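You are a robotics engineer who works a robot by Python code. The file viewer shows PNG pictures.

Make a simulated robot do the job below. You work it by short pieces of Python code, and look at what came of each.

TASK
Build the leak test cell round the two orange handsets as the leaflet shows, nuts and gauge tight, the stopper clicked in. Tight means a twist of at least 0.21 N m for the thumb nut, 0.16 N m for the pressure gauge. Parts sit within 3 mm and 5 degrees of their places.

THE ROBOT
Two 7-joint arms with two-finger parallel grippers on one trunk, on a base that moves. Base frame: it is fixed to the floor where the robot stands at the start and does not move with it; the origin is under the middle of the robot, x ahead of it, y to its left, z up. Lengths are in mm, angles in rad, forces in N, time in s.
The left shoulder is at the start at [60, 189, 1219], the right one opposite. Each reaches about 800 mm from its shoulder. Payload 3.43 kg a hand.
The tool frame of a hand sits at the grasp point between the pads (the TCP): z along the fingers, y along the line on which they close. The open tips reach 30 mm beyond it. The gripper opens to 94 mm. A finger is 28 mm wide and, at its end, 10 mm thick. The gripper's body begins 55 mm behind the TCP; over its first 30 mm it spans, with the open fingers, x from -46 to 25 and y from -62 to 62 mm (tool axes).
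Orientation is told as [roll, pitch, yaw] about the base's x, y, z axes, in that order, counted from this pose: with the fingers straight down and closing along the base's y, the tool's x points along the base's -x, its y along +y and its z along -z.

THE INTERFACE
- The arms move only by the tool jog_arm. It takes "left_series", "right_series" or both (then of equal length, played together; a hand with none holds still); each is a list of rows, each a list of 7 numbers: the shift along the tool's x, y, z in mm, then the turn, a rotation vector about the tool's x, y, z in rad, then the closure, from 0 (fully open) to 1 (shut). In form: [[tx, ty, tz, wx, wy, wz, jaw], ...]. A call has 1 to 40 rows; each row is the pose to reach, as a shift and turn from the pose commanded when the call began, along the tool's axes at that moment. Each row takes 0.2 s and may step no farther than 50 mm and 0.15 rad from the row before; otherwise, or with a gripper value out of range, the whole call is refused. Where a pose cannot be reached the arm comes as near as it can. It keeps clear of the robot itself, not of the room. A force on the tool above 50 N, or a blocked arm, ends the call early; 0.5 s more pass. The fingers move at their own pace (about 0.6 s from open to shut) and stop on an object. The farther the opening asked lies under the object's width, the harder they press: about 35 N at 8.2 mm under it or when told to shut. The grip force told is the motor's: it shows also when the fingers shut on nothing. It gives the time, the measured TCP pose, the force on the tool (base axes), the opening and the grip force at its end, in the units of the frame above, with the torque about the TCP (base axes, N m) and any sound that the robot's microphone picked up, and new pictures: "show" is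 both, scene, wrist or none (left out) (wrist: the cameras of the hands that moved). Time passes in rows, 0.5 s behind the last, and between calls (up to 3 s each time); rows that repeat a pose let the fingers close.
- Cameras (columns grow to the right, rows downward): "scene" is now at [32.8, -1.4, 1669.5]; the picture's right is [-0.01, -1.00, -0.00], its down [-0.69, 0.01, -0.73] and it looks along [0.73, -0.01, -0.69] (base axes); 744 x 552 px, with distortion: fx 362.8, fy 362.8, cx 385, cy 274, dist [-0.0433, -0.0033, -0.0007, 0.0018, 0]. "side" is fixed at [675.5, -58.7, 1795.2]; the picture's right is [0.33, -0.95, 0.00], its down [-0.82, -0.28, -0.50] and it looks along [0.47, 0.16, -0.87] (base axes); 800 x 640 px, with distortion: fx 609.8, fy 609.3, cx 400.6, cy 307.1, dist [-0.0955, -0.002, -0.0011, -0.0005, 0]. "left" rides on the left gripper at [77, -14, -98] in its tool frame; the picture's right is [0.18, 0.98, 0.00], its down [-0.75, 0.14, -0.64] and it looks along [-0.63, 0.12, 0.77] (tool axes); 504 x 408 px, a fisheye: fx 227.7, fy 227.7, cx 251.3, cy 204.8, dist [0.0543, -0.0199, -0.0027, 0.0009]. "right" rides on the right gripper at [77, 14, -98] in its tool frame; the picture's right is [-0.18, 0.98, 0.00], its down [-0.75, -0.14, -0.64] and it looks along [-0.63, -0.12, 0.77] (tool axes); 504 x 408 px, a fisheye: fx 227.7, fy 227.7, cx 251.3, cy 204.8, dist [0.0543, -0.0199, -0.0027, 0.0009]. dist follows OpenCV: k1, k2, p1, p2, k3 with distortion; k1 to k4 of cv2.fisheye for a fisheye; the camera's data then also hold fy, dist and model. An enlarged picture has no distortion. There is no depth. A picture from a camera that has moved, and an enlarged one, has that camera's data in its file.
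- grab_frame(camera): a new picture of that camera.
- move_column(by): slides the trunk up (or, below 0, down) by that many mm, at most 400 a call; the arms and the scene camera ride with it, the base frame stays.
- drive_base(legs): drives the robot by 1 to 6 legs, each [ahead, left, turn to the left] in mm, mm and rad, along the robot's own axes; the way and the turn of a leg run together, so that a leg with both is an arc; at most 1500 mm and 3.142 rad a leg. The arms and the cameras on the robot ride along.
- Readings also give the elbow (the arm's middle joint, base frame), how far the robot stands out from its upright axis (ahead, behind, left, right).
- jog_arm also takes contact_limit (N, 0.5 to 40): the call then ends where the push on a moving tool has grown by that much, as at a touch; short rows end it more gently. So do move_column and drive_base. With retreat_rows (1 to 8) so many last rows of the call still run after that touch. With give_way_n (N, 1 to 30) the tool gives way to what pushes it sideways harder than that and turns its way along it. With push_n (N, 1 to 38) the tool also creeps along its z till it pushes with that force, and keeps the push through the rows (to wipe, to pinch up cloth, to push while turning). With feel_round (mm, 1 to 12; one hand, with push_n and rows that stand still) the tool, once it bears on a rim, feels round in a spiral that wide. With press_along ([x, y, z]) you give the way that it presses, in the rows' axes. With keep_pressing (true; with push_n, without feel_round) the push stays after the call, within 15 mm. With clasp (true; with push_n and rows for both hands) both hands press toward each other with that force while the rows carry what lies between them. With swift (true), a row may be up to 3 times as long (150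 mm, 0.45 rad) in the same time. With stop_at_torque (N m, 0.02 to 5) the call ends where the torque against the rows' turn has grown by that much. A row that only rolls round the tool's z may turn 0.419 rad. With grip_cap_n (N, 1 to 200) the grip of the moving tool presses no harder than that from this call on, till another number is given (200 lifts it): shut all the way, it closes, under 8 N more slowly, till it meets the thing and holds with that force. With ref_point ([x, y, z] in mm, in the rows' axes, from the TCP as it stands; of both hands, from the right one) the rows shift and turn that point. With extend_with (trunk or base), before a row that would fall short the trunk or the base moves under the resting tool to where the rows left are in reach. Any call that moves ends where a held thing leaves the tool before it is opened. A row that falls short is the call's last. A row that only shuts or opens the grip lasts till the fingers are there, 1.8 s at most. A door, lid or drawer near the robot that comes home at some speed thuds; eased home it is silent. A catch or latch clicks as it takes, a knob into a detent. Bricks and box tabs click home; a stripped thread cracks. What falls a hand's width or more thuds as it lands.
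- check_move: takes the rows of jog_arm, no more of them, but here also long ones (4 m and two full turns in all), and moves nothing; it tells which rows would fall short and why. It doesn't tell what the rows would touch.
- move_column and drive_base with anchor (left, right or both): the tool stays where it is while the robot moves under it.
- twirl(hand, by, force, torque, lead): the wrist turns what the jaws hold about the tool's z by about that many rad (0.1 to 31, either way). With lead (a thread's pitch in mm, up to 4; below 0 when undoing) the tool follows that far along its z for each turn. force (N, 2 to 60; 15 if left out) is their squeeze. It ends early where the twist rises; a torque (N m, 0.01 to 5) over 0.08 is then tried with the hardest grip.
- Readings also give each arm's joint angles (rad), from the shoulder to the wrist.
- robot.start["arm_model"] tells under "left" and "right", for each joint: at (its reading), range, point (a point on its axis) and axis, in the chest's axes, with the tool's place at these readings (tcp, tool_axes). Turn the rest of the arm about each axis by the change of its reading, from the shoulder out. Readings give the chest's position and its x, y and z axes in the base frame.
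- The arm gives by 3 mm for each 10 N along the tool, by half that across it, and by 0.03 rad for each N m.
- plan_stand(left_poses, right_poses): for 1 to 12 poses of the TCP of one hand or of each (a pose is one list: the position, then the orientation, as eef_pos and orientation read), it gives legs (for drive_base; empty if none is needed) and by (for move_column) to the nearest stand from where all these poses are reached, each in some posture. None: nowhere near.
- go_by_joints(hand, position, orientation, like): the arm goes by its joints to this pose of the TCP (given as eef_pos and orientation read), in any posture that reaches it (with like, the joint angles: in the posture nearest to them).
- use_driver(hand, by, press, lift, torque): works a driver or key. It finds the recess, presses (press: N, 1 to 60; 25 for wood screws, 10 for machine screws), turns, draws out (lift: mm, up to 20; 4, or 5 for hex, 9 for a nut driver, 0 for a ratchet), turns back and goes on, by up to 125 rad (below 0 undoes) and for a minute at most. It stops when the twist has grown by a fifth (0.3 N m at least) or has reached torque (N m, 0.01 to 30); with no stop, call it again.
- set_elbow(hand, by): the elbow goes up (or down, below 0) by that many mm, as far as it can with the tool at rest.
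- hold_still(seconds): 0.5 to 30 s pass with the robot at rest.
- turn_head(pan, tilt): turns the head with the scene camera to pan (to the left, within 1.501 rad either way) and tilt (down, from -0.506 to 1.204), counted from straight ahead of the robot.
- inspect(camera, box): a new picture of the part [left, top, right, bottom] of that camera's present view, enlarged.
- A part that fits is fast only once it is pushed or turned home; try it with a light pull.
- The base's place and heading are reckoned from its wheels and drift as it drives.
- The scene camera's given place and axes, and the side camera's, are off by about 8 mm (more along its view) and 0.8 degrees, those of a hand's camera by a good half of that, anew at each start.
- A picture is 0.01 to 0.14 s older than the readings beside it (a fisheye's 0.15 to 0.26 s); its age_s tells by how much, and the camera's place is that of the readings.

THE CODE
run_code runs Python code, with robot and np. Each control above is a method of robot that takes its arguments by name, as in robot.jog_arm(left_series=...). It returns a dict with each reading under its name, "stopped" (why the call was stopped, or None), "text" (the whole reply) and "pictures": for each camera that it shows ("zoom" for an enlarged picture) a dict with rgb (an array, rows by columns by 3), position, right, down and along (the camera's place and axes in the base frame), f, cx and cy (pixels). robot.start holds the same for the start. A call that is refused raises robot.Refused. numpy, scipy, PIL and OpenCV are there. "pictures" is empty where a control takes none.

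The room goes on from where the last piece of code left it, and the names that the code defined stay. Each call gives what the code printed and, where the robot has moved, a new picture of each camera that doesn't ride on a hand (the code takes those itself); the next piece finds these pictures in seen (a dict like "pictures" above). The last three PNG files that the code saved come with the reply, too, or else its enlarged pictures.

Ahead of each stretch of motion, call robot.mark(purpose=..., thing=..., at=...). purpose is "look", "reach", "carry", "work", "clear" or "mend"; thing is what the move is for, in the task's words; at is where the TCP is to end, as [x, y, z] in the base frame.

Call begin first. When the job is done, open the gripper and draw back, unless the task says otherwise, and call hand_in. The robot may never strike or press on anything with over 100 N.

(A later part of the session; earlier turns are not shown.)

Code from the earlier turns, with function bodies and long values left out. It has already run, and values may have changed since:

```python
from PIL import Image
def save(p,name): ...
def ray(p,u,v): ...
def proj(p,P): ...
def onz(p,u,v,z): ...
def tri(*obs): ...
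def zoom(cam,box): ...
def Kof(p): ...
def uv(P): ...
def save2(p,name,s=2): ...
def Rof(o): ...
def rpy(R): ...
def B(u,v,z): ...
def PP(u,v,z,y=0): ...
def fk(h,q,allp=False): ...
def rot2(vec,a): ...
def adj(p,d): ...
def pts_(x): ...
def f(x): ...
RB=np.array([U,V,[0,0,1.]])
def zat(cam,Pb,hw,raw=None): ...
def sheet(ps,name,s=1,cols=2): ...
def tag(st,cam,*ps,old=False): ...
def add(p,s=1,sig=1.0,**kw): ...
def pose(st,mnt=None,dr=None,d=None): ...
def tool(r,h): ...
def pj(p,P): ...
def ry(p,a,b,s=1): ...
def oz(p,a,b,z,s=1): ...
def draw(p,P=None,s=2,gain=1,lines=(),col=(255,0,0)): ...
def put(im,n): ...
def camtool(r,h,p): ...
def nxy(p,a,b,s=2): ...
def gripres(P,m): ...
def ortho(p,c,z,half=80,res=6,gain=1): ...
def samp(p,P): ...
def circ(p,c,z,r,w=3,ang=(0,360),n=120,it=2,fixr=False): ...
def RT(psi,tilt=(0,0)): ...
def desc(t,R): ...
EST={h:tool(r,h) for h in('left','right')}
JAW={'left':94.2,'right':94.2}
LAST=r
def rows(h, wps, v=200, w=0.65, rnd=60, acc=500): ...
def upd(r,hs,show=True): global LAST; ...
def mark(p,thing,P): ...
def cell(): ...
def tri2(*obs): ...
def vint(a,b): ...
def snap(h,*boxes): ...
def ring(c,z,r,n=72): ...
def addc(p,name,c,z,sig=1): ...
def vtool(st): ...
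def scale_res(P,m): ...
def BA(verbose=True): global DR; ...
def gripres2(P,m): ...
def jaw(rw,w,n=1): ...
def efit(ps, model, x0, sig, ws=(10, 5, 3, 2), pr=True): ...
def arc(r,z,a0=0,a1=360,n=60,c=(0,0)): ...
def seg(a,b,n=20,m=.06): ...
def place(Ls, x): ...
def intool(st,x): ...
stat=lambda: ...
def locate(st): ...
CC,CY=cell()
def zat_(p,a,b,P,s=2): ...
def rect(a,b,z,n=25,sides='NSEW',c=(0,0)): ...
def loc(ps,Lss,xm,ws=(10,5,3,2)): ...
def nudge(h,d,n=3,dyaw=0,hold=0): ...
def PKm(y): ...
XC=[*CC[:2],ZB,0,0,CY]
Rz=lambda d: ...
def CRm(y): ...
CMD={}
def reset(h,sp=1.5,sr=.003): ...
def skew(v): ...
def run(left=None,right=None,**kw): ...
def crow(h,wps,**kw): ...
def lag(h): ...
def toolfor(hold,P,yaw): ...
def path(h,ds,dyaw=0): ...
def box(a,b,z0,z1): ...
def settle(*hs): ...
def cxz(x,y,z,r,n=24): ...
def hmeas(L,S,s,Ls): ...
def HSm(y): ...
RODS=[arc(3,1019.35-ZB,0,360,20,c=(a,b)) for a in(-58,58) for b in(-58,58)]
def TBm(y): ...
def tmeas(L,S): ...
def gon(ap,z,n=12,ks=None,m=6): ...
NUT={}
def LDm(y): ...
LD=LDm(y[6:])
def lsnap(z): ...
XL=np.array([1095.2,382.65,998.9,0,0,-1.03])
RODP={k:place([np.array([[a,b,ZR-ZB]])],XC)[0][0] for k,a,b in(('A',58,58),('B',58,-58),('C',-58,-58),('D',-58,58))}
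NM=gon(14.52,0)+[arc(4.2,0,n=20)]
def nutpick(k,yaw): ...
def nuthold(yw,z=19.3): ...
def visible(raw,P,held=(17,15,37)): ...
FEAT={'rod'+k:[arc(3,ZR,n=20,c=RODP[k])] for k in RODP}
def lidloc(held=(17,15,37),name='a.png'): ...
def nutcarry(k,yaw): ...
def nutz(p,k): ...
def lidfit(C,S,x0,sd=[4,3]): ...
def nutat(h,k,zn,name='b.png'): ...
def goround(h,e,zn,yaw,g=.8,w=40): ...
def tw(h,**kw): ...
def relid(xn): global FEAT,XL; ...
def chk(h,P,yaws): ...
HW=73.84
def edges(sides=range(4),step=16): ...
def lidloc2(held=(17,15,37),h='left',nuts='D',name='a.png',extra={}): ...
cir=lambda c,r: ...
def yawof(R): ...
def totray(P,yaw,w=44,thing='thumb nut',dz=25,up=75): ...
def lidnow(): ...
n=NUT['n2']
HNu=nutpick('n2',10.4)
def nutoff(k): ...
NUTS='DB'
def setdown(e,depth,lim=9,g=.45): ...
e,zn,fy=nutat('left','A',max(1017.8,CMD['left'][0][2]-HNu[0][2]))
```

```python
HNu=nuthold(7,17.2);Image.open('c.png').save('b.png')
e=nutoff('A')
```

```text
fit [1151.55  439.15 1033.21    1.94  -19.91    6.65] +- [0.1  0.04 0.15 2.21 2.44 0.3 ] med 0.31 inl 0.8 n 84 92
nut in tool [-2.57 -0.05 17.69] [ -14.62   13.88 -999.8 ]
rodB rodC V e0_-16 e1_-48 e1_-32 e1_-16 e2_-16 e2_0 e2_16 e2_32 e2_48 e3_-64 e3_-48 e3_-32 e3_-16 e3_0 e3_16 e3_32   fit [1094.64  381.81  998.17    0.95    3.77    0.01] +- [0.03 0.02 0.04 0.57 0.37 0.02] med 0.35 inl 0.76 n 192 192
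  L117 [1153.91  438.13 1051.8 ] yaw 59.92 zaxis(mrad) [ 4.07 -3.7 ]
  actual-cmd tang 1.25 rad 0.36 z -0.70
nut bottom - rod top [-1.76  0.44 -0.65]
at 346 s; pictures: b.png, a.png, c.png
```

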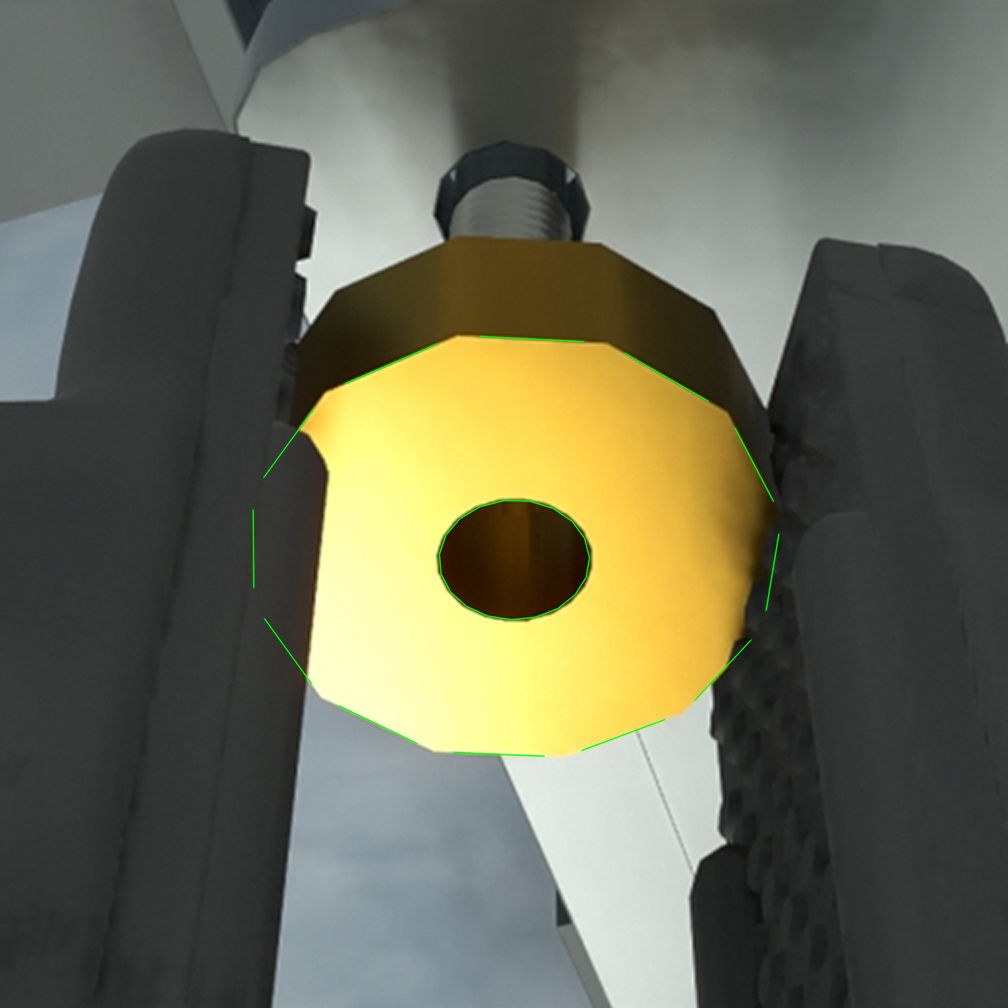

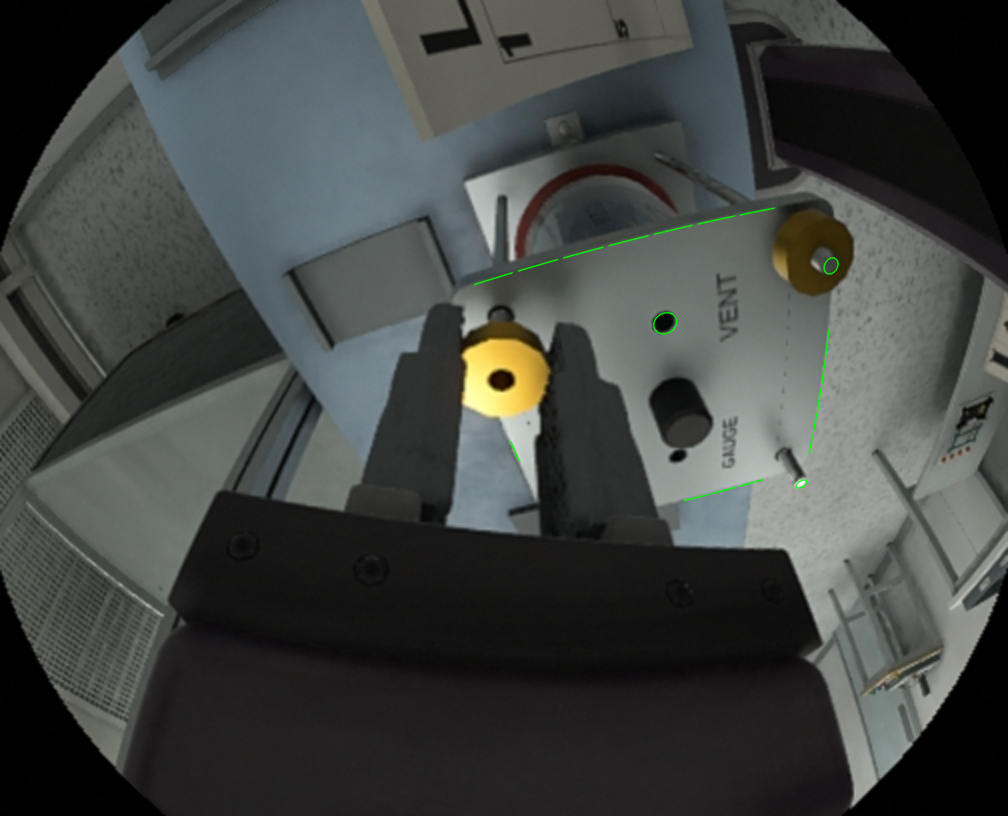

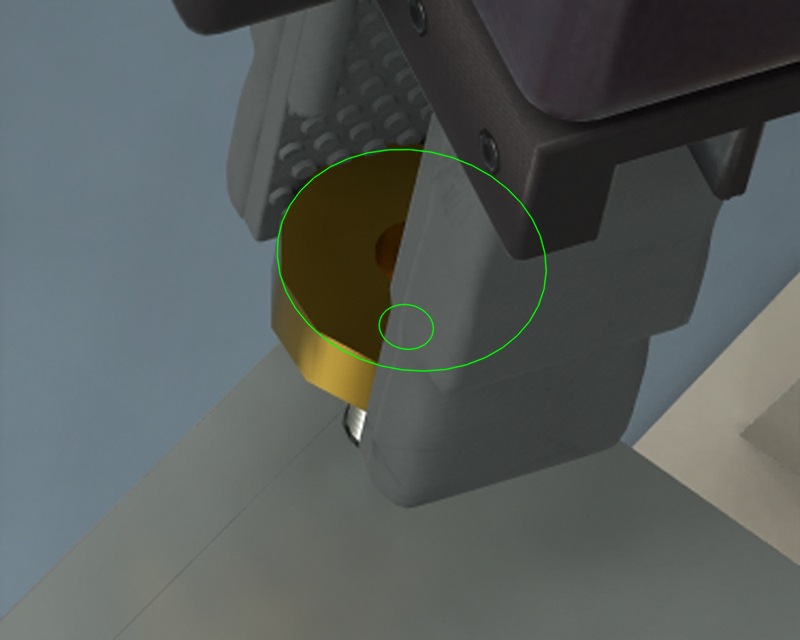

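```python
st=lidloc2(nuts=NUTS);t,R=EST['left'];c=t+R@HNu[0]
p=snap('left',(c,26))[1];p['st']=st
S=snap('side',(RODP['A']+[0,0,8],25))
NV=[L_ for k,L_ in enumerate(gon(14.52,0))];cam=pose(st)[0]
x0=[*c,0,-20,6.7]
vis=[k for k,L_ in enumerate(place(NV,x0)) if abs(((L_.mean(0)-t)@R)[1])<11];print(vis)
front=[k for k,L_ in enumerate(place(NV,x0)) if ((L_.mean(0)-c)@R)[0]>9];print(front)
mod=lambda x:[place(gon(14.52,0,ks=vis)+[cir((0,0,0),x[7])]+gon(14.52,-x[6],ks=front),x[:6])]
x=efit([p],mod,x0+[10,4.2],[2,2,2,50,50,3,3,.1],ws=(20,10,5,3,2))
put(draw(p,lines=mod(x)[0]),'b.png');put(draw(S[1],s=1,lines=place(gon(14.52,0)+gon(14.52,-x[6]),x[:6])),'c.png')
print(place([np.array([[0,0,-15.4],[0,0,0]])],x[:6])[0]-RODP['A'])
```

```text
rodB rodC V e0_-16 e1_-48 e1_-32 e1_-16 e2_-16 e2_0 e2_16 e2_32 e2_48 e3_-64 e3_-48 e3_-32 e3_-16 e3_0 e3_16 e3_32   fit [1094.64  381.81  998.17    1.13    3.86    0.01] +- [0.03 0.02 0.04 0.57 0.37 0.02] med 0.34 inl 0.77 n 192 192
  L119 [1153.91  438.14 1051.8 ] yaw 59.92 zaxis(mrad) [ 4.16 -3.87]
  actual-cmd tang 1.24 rad 0.37 z -0.70
[0, 4, 5, 6, 10, 11]
[0, 10, 11]
  fit [1152.04  439.28 1034.51   -2.07  -31.31    6.69   10.05    4.3 ] +- [0.15 0.05 0.23 2.12 2.98 0.2  0.09 0.01] med 0.1 inl 1.0 n 91 94
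[[-1.09  0.35 -0.23]
 [-1.57  0.39 15.16]]
at 346 s; pictures: a.png, b.png, c.png
```

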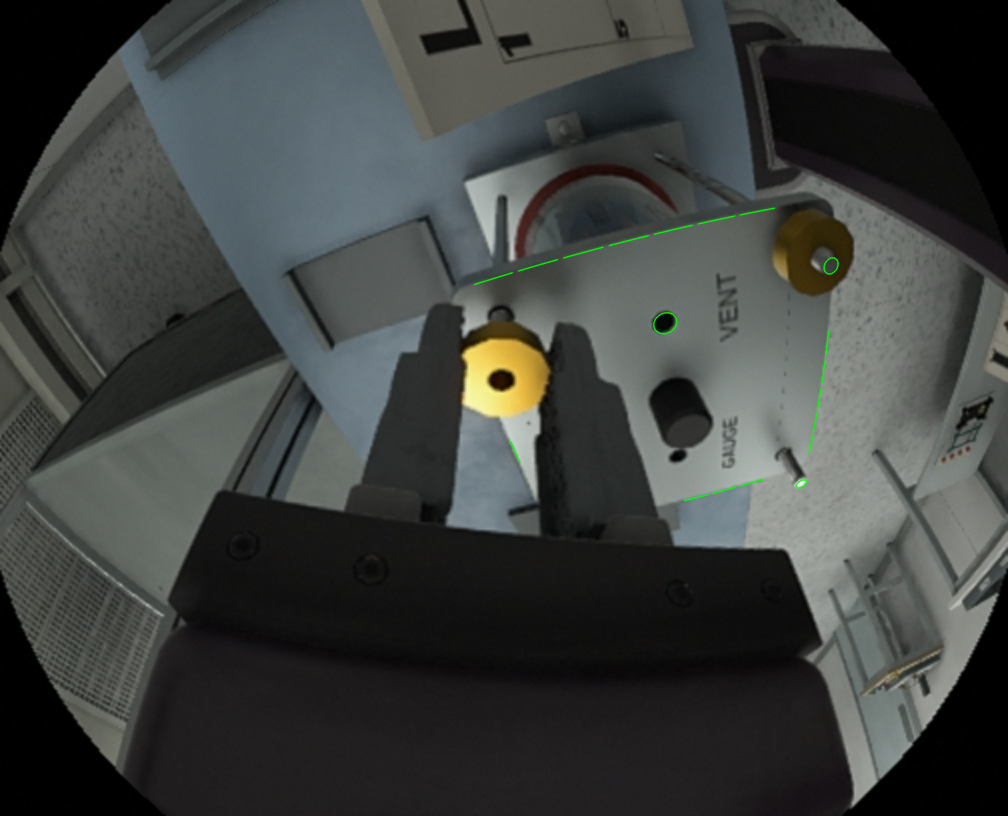

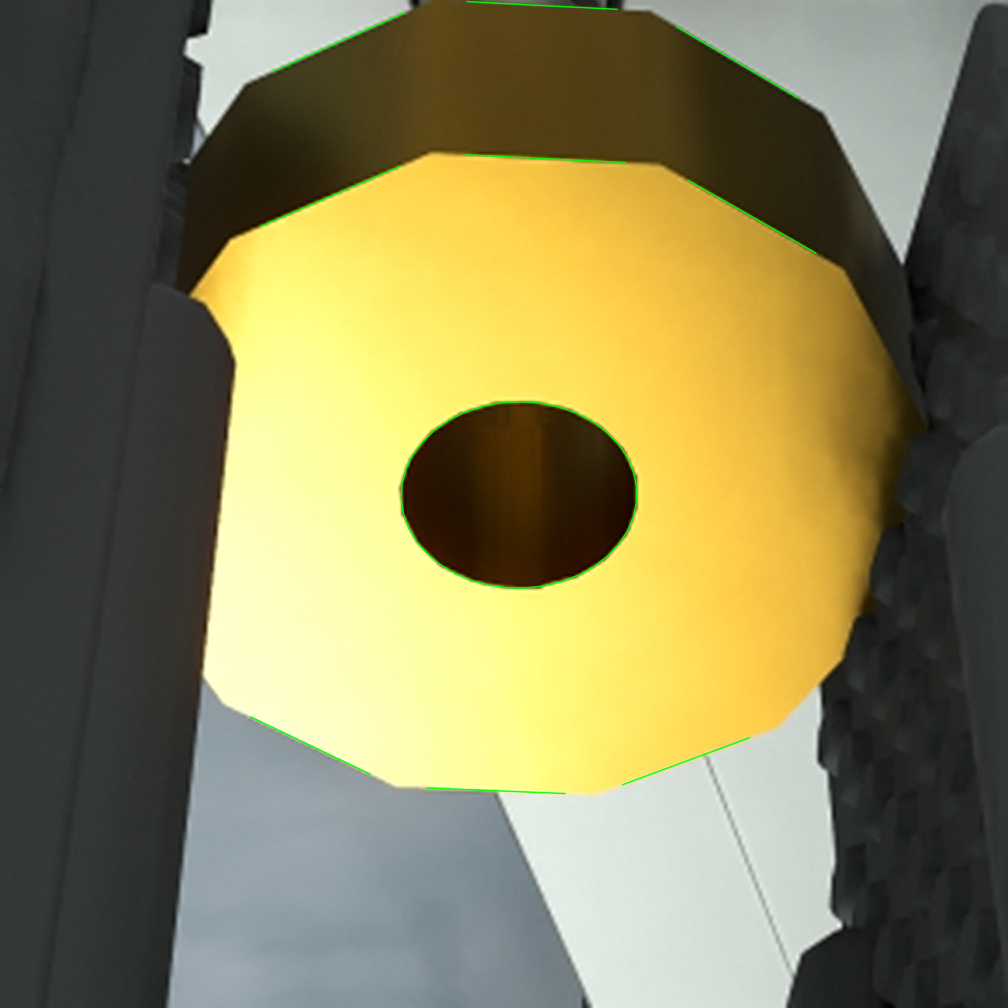

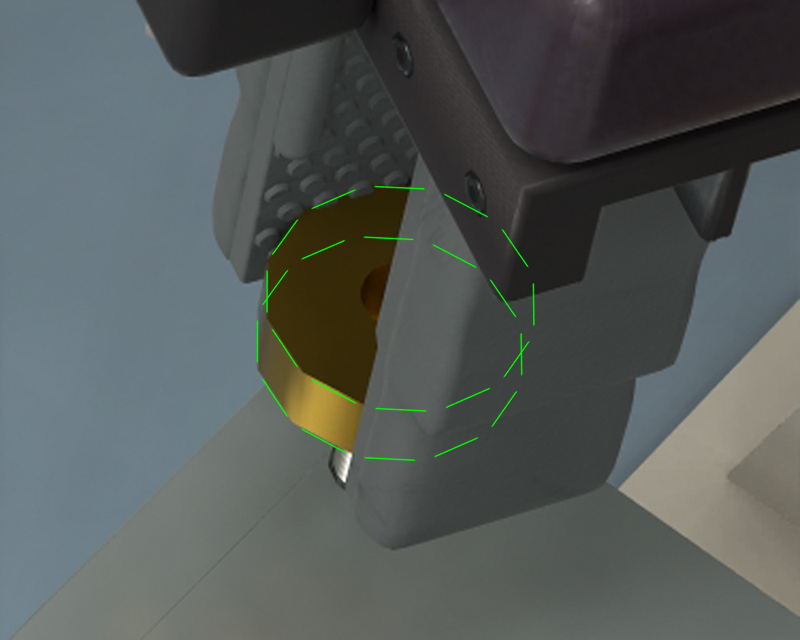

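```python
d=(.9,-.3);zs=[0,.7,1.4,2.2,3.2,4.6,6.2,8,10,12,13.8,15.4,16.6,17.6]
r=run(left=path('left',[(*d,-z) for z in zs]),contact_limit=12);settle('left');print(RB@LAST['left_mean force'])
e,zn,fy=nutat('left','A',max(1017.8,CMD['left'][0][2]-HNu[0][2]))
```

```text
left [1156.61  438.82 1035.  ] yaw 59.87 zaxis(mrad) [-0.86  0.5 ] F [-0.41  1.24 -1.5 ] T [0.01 0.05 0.  ] w 27.0 g 35.2 q [-0.672, 0.799, 0.49, 1.311, 0.0, 0.539, 1.703]
  t 349.4 chest z 1334.8 stopped None {"left joints allow a turn about the tool's z of": [4.712, -1.222]}
  cmd left [1155.11  438.57 1034.97] yaw 59.87 zaxis(mrad) [-0.45 -0.85] innov [3.02 0.51 0.1  2.73 0.73 0.  ]
[ 0.31  0.98 -0.38]
  fit [1154.04  439.42 1019.54    1.57    6.43] +- [0.04 0.02 0.06 0.02 0.22] med 0.24 inl 0.84 n 103 112
tcp - rod top [ 1.67 -1.14 15.69] nut top 1017.780444793982 flat yaw 6.429233895546629 [1155.71  438.28 1035.23] yaw 59.85 zaxis(mrad) [-0.6  -0.43]
at 350 s; pictures: scene, side, b.png
```

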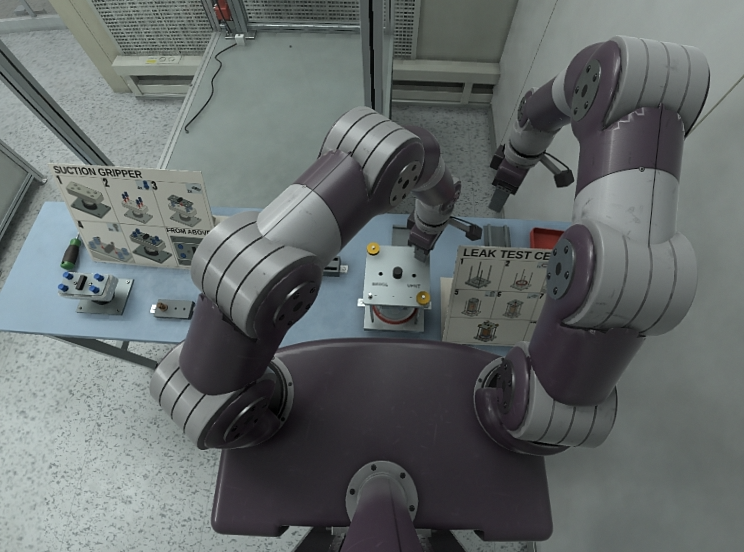

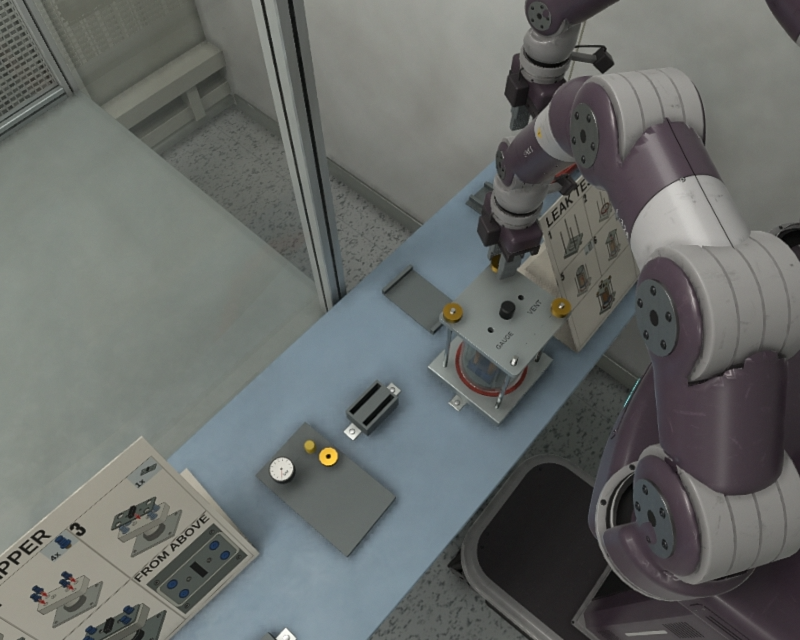

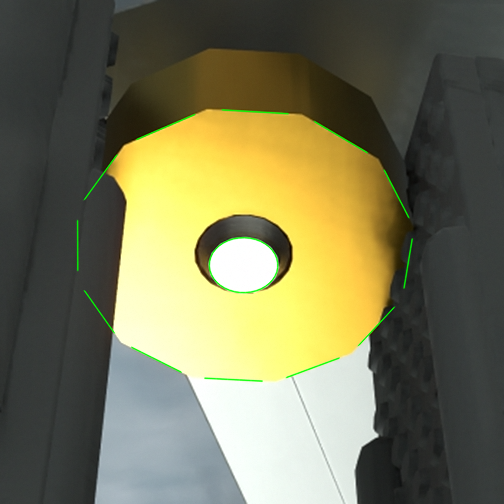

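```python
mark('work','thumb nut',np.r_[RODP['A'][:2],1033])
JAW['left']=37;rw=path('left',[(0,0,0),(-.3,.2,.3),(-1.1,.75,1.5)]);rw[-1][5]=-np.radians(6.5)
run(left=rw)
e,zn,fy=nutat('left','A',1017.8);assert np.linalg.norm(e[:2])<1.3 and zn>1016
r=tw('left',by=26,force=15,torque=0.3,lead=1.1)
e,zn,fy=nutat('left','A',1014)
S=snap('side',[440,250,580,362]);put(draw(S[1],s=1,lines=[L_ for v in FEAT.values() for L_ in v]),'c.png')
```

```text
left [1154.21  439.12 1038.  ] yaw 66.63 zaxis(mrad) [-4.22 -4.71] F [-0.11  0.28  0.7 ] T [-0.01 -0.03  0.  ] w 37.2 g 0.0 q [-0.668, 0.801, 0.485, 1.307, 0.0, 0.552, 1.819]
  t 351.1 chest z 1334.8 stopped None {"left joints allow a turn about the tool's z of": [4.712, -1.047]}
  cmd left [1154.07  439.25 1037.1 ] yaw 66.46 zaxis(mrad) [-1.72 -2.15] innov [ 0.21 -0.2   1.53 -3.85  3.78  4.56]
  fit [1153.87  439.4  1019.48    1.59    9.76] +- [0.03 0.01 0.05 0.02 0.19] med 0.12 inl 0.97 n 112 112
tcp - rod top [ 0.88 -1.1  17.05] nut top 1017.7635706880292 flat yaw 9.758214079799062 [1154.75  438.31 1036.53] yaw 66.66 zaxis(mrad) [-3.96 -3.89]
Traceback (most recent call last):
  File "code108", line 4, in <module>
    e,zn,fy=nutat('left','A',1017.8);assert np.linalg.norm(e[:2])<1.3 and zn>1016
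                                            ^^^^^^^^^^^^^^^^^^^^^^^^^^^^^^^^^^^^^
AssertionError
at 351 s; pictures: scene, side, b.png
```

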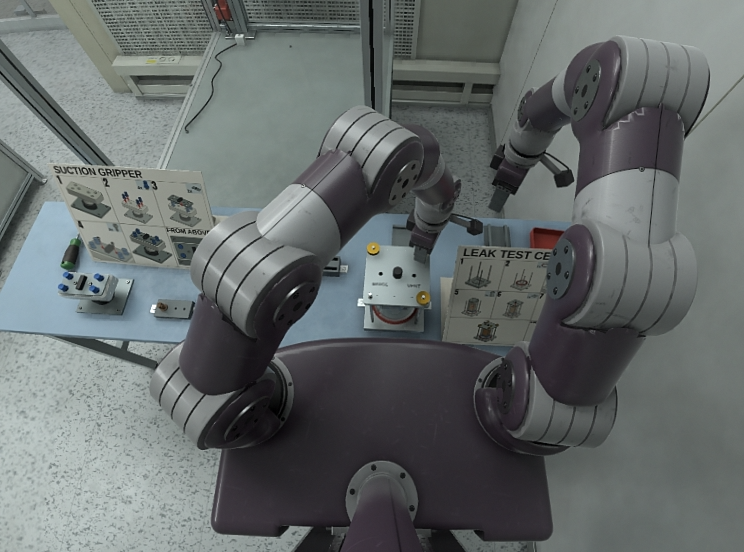

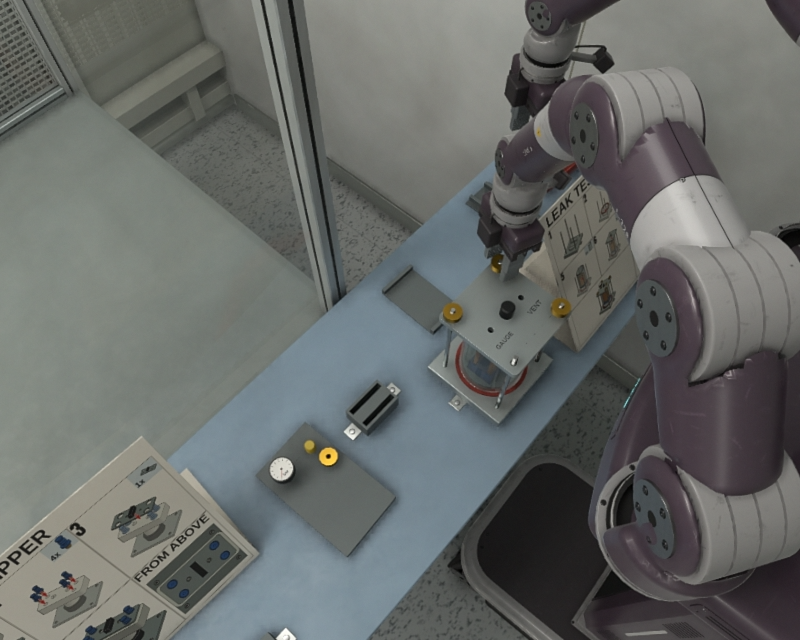

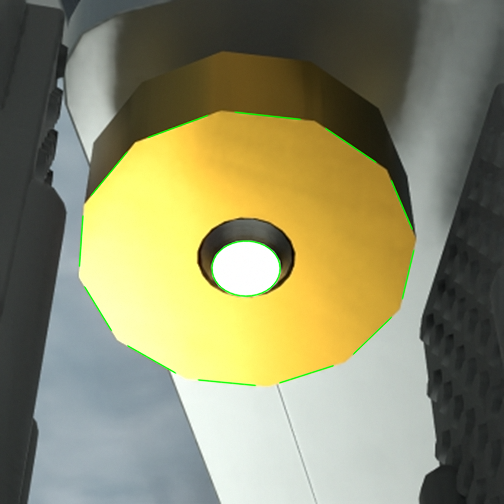

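```python
r=tw('left',by=26,force=15,torque=0.3,lead=1.1)
e,zn,fy=nutat('left','A',1014)
S=snap('side',[440,250,580,362]);put(draw(S[1],s=1,lines=[L_ for v in FEAT.values() for L_ in v]),'c.png')
```

```text
left [1154.79  440.34 1034.7 ] yaw -92.48 zaxis(mrad) [ -6.51 -11.73] F [-0.35 -0.38  0.14] T [-0.01  0.01  0.04] w 44.1 g 0.1 q [-0.665, 0.799, 0.518, 1.265, 0.002, 0.572, -0.965]
  t 401.3 chest z 1334.8 stopped the twist at the wrist rose to the torque asked for {'fingers rolled': 18.989, 'strokes': 9}
  fit [1153.07  439.23 1018.59    5.41  -10.18] +- [0.03 0.01 0.05 0.02 0.19] med 0.18 inl 0.97 n 112 112
tcp - rod top [ 0.73  0.6  14.69] nut top 1013.941726859162 flat yaw -10.175016656150365 [1153.79  439.83 1033.27] yaw -92.52 zaxis(mrad) [ -6.17 -13.53]
at 401 s; pictures: scene, side, b.png, c.png
```

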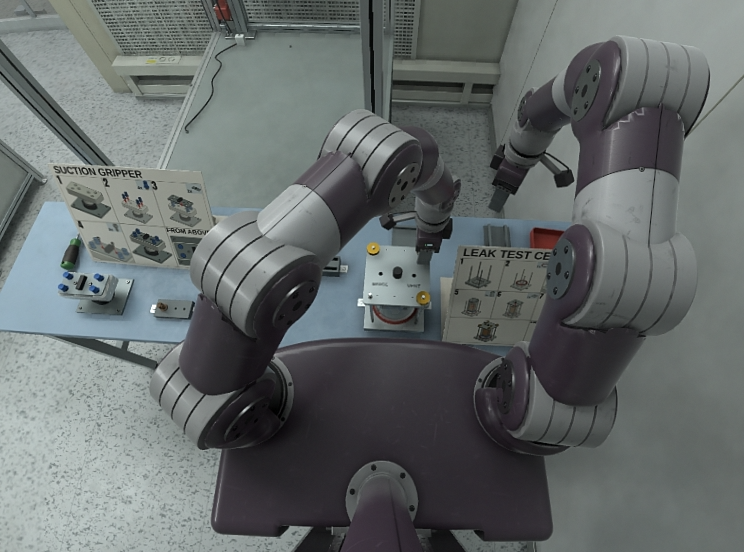

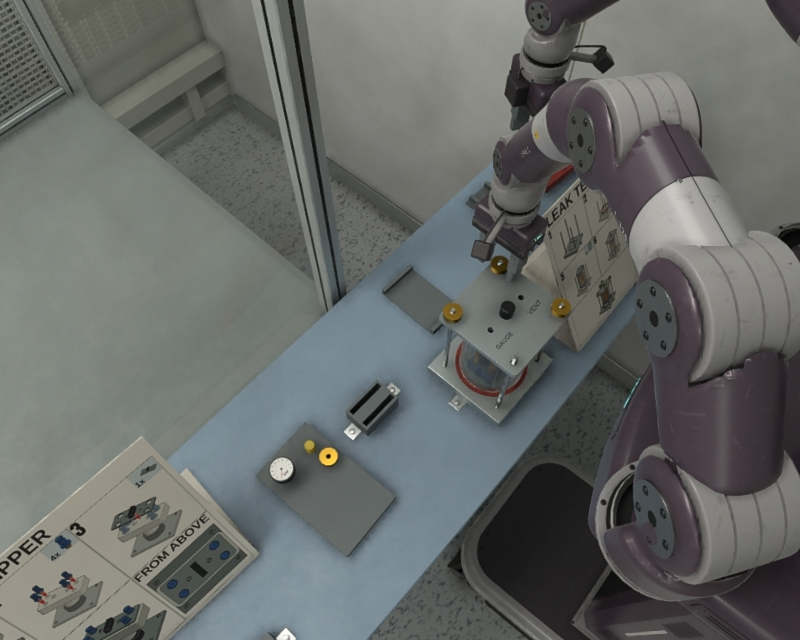

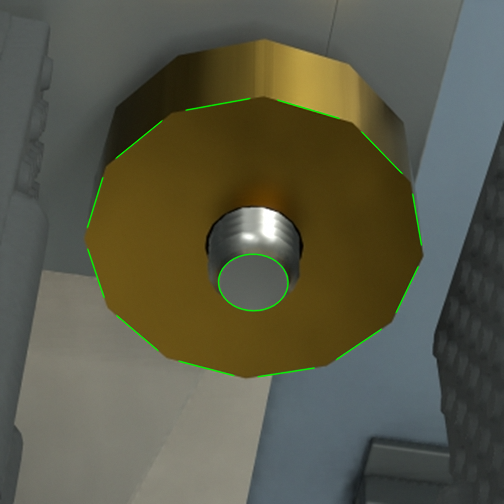

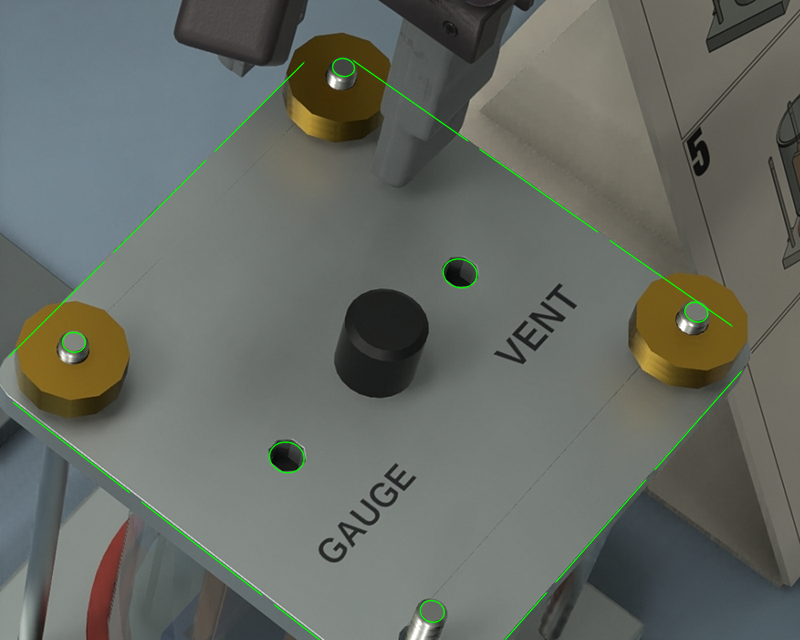

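```python
NUTS='DBA'
def nutpick(k,yaw):
    n=NUT[k];L=snap('left',(n[:3],45));p=L[1]
    x=efit([p],lambda x:[place(NM,x)],n[:6],[3,3,1,.5,.5,3],ws=(28,14,6,3,2));tv=vtool(p['st'])[0];d=x[:3]+[0,0,20.3]-tv;print('to nut',d);assert np.linalg.norm(d[:2])<6 and abs(x[2]-n[2])<3.5
    t0=CMD['left'][0];m=np.linalg.norm(d[:2]);g=max(.35,(m-1.8)/m)
    rw=crow('left',[(t0+[d[0]*g,d[1]*g,d[2]*.4],RT(yaw),None),(t0+d*[g,g,1],None,40)],v=50,rnd=5)
    r=run(left=jaw(jaw(rw,33),15,2));assert 26<r['left_grip_width']<31
    return nuthold(x[5])
n=NUT['n1'];totray((n[0],n[1]-1,872),14.5)
Lg1=snap('left',((717.5,513.4,835),50),((777.4,515.4,823),25),(n[:3],30))
put(np.hstack([Lg1[1]['rgb'],Lg1[2]['rgb']]),'a.png')
HNu=nutpick('n1',14.5)
```

```text
18 every row is in reach
left [782.97 478.02 869.9 ] yaw 14.55 zaxis(mrad) [ 0.25 -0.97] F [0.09 0.04 0.  ] T [-0.04  0.02  0.03] w 44.1 g 0.1 q [0.232, 1.185, 0.6, 1.07, 0.003, 0.286, 0.005]
  t 405.9 chest z 1334.0 stopped None {"left joints allow a turn about the tool's z of": [2.967, -2.967]}
  cmd left [783.84 478.42 870.45] yaw 14.54 zaxis(mrad) [ 0.76 -0.71] innov [-1.65 -1.22 -2.1  -0.97 -0.25  0.83]
  fit [784.08 480.71 826.09   0.04   0.02  14.45] +- [0.02 0.04 0.08 0.49 0.49 0.25] med 0.08 inl 0.93 n 92 92
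to nut [  0.69   2.45 -22.76]
left [784.47 478.31 848.5 ] yaw 14.55 zaxis(mrad) [ 2.69 -2.4 ] F [-0.02 -0.15  0.25] T [0.03 0.02 0.  ] w 27.7 g 34.4 q [0.23, 1.272, 0.576, 1.002, 0.005, 0.29, 0.003]
  t 408.7 chest z 1334.0 stopped None {"left joints allow a turn about the tool's z of": [2.967, -2.967]}
  cmd left [784.25 478.86 847.97] yaw 14.52 zaxis(mrad) [ 0.65 -0.82] innov [ 0.39 -0.97  0.81 -2.4  -2.69  0.83]
  fit [785.14 479.52 827.42  -6.58   0.9   13.77] +- [0.05 0.09 0.14 2.44 2.19 0.29] med 0.29 inl 0.74 n 90 92
nut in tool [-1.15 -0.25 20.57] [  -3.8    -3.96 -999.98]
at 409 s; pictures: scene, side, a.png, c.png
```

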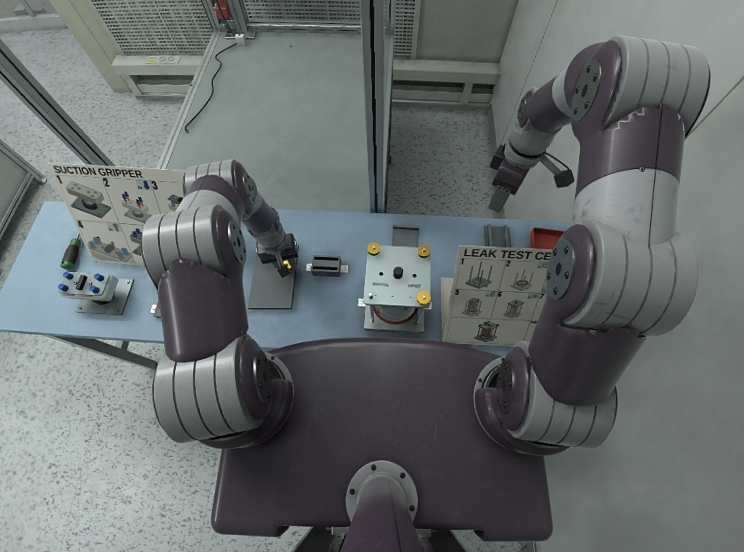

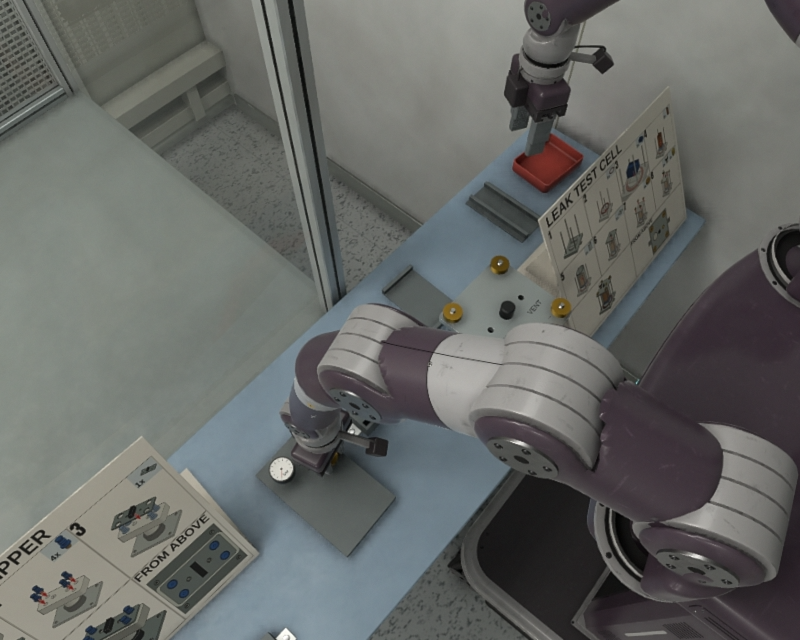

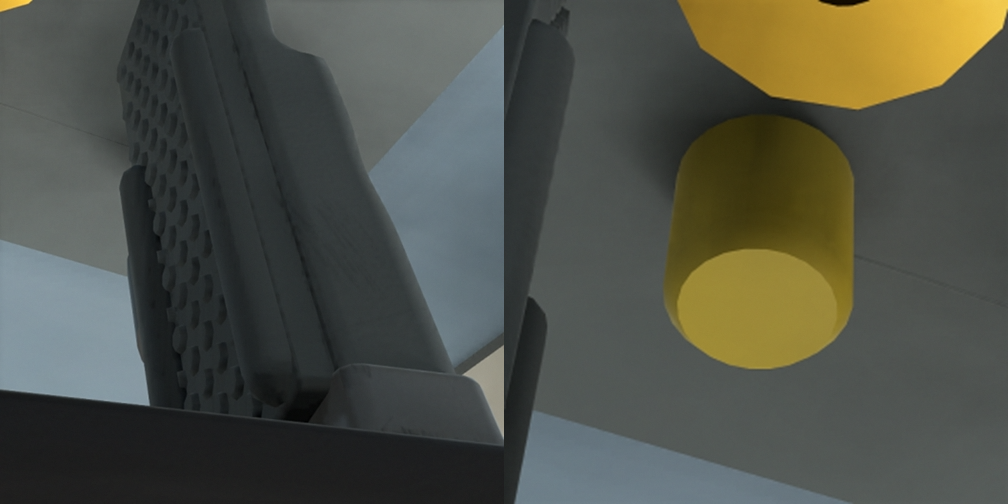

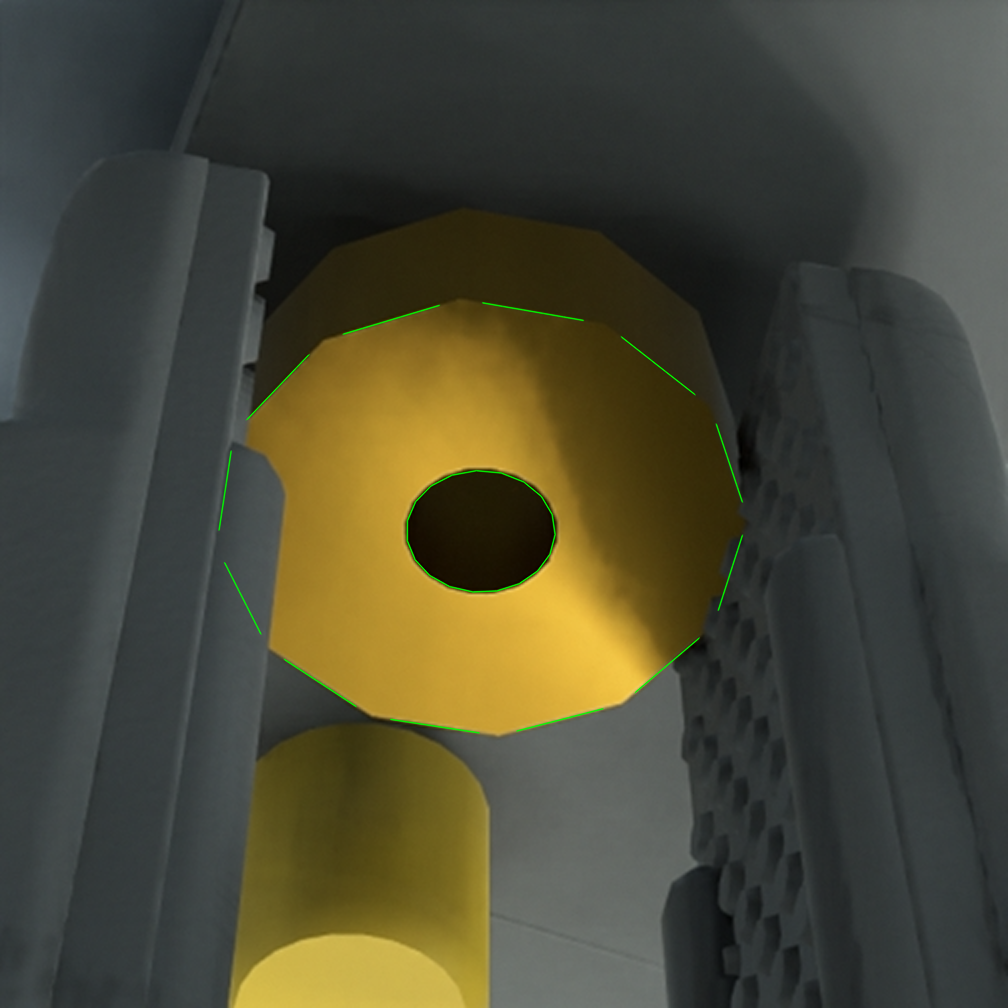

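```python
def nuthold(yw,z=19.3):
    t,R=EST['left'];p=snap('left',(t+R@[0,0,z+3],30))[1];t,R=vtool(p['st']);c=t+R@[-1,0,z];x0=[*c,0,0,yw];NV=place(gon(14.52,0),x0)
    vis=[k for k,L_ in enumerate(NV) if abs(((L_.mean(0)-t)@R)[1])<11];front=[k for k,L_ in enumerate(NV) if ((L_.mean(0)-c)@R)[0]>9]
    M_=gon(14.52,0,ks=vis)+[cir((0,0,0),4.3)]+gon(14.52,-10.05,ks=front)
    x=efit([p],lambda x:[place(M_,x)],x0,[2,2,2,5,5,3],ws=(20,10,5,3,2));H_=intool(p['st'],x);print('nut in tool',H_[0],H_[1][:,2]*1000)
    put(draw(p,s=1,lines=place(M_,x)),'b.png');return H_
HNu=nuthold(13.8,20.5)
chk('left',np.r_[RODP['C'][:2],1034],list(range(80,-121,-20)))
```

```text
fit [784.99 479.74 827.02  -3.11   2.11  13.82] +- [0.02 0.03 0.06 1.15 1.76 0.19] med 0.1 inl 1.0 n 94 94
nut in tool [-1.41 -0.17 20.97] [  -0.14   -4.27 -999.99]
every row is in reach
at 409 s; pictures: scene, side, b.png
```

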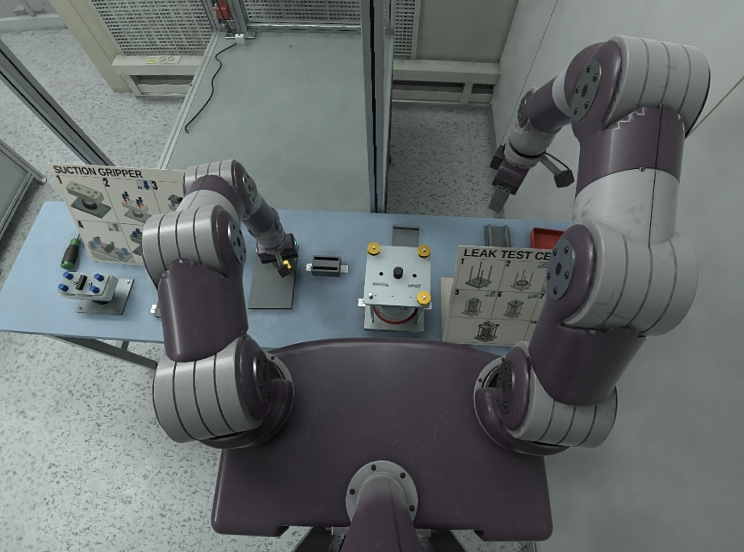

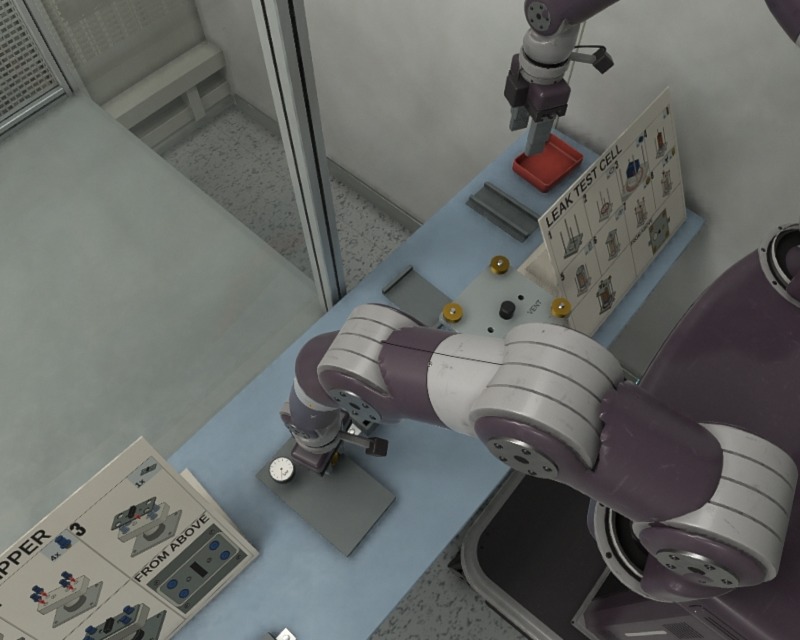

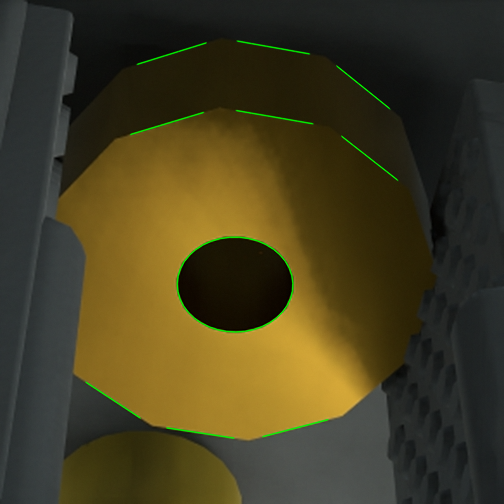

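```python
def carry(g,H_,yaw,thing,zt=1100,z1=900,via=880):
    R=RT(yaw);tt=np.array(g)-R@H_;t0=CMD['left'][0];mark('carry',thing,tt-[0,0,25])
    rw=crow('left',[((t0[0],t0[1],z1),None,None),((via,(2*t0[1]+tt[1])/3,zt-10),RT((yaw+yawof(CMD['left'][1]))/2),None),((tt[0],tt[1],zt),R,None),(tt,None,None)],v=190,rnd=[25,80,20])
    c=robot.check_move(left_series=rw);print(len(rw),c['text']);assert 'every row' in c['text']
    run(left=rw);settle('left')
def closein(e,h_=2.,g=.45):
    d=np.r_[-e[:2]*g,h_-e[2]];run(left=path('left',[d*[.7,.7,.25],d*[1,1,.6],d*[1,1,.88],d]));settle('left')
carry(RODP['C']+[0,0,16+15.4],HNu[0],60,'thumb nut',zt=1105)
HNu=nuthold(13.8+60-14.5,21);e=nutoff('C');assert np.linalg.norm(e[:2])<5 and 10<e[2]<22
closein(e,2.5);e=nutoff('C')
```

```text
15 every row is in reach
left [1036.08  325.03 1071.7 ] yaw 59.58 zaxis(mrad) [-2.23  0.15] F [-0.25  0.33 -0.3 ] T [-0.01  0.02 -0.01] w 27.7 g 35.2 q [-0.586, 0.267, 0.787, 1.885, -0.014, 0.199, 1.627]
  t 412.9 chest z 1335.3 stopped None {"left joints allow a turn about the tool's z of": [4.538, -1.396]}
  cmd left [1036.49  324.15 1071.68] yaw 59.91 zaxis(mrad) [-0.45 -0.18] innov [-0.7   1.   -0.02  0.14  2.23 -7.29]
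  fit [1034.65  325.98 1051.27   -1.98    6.25   59.07] +- [0.04 0.01 0.06 1.65 1.27 0.19] med 0.1 inl 1.0 n 94 94
nut in tool [-1.32 -0.15 20.71] [   0.75   -4.83 -999.99]
rodD G V e0_-48 e0_-32 e0_-16 e0_0 e0_16 e1_16 e1_32 e2_-32 e2_-16 e2_0 e2_16 e2_32 e2_48   fit [1093.94  382.4   998.8     3.32    4.36   -0.01] +- [0.02 0.02 0.07 0.89 0.77 0.02] med 0.13 inl 0.8 n 172 172
  L131 [1036.53  325.   1072.01] yaw 59.69 zaxis(mrad) [ 1.2  -1.52]
  actual-cmd tang -0.42 rad 0.75 z 0.33
nut bottom - rod top [-0.14  0.87 16.55]
left [1035.21  323.48 1059.4 ] yaw 59.70 zaxis(mrad) [-0.36  1.37] F [-0.58  0.09  0.2 ] T [ 0.   -0.03 -0.02] w 27.7 g 35.5 q [-0.585, 0.3, 0.81, 1.869, -0.017, 0.159, 1.63]
  t 414.9 chest z 1335.3 stopped None {"left joints allow a turn about the tool's z of": [4.538, -1.396]}
  cmd left [1036.19  323.64 1058.07] yaw 59.86 zaxis(mrad) [-0.1  -0.12] innov [-1.34 -0.27  1.77  1.55 -0.09 -3.64]
rodD G V e0_-48 e0_-32 e0_-16 e0_0 e0_16 e1_16 e1_32 e2_-32 e2_-16 e2_0 e2_16 e2_32   fit [1094.43  381.94  997.64    3.97    4.08   -0.11] +- [0.03 0.02 0.07 0.8  0.76 0.03] med 0.19 inl 0.74 n 164 164
  L133 [1034.74  322.94 1058.73] yaw 59.66 zaxis(mrad) [ 0.85 -2.14]
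  actual-cmd tang -0.84 rad -1.37 z 0.66
nut bottom - rod top [-1.95 -1.22  3.27]
at 415 s; pictures: scene, side, b.png, a.png, c.png
```

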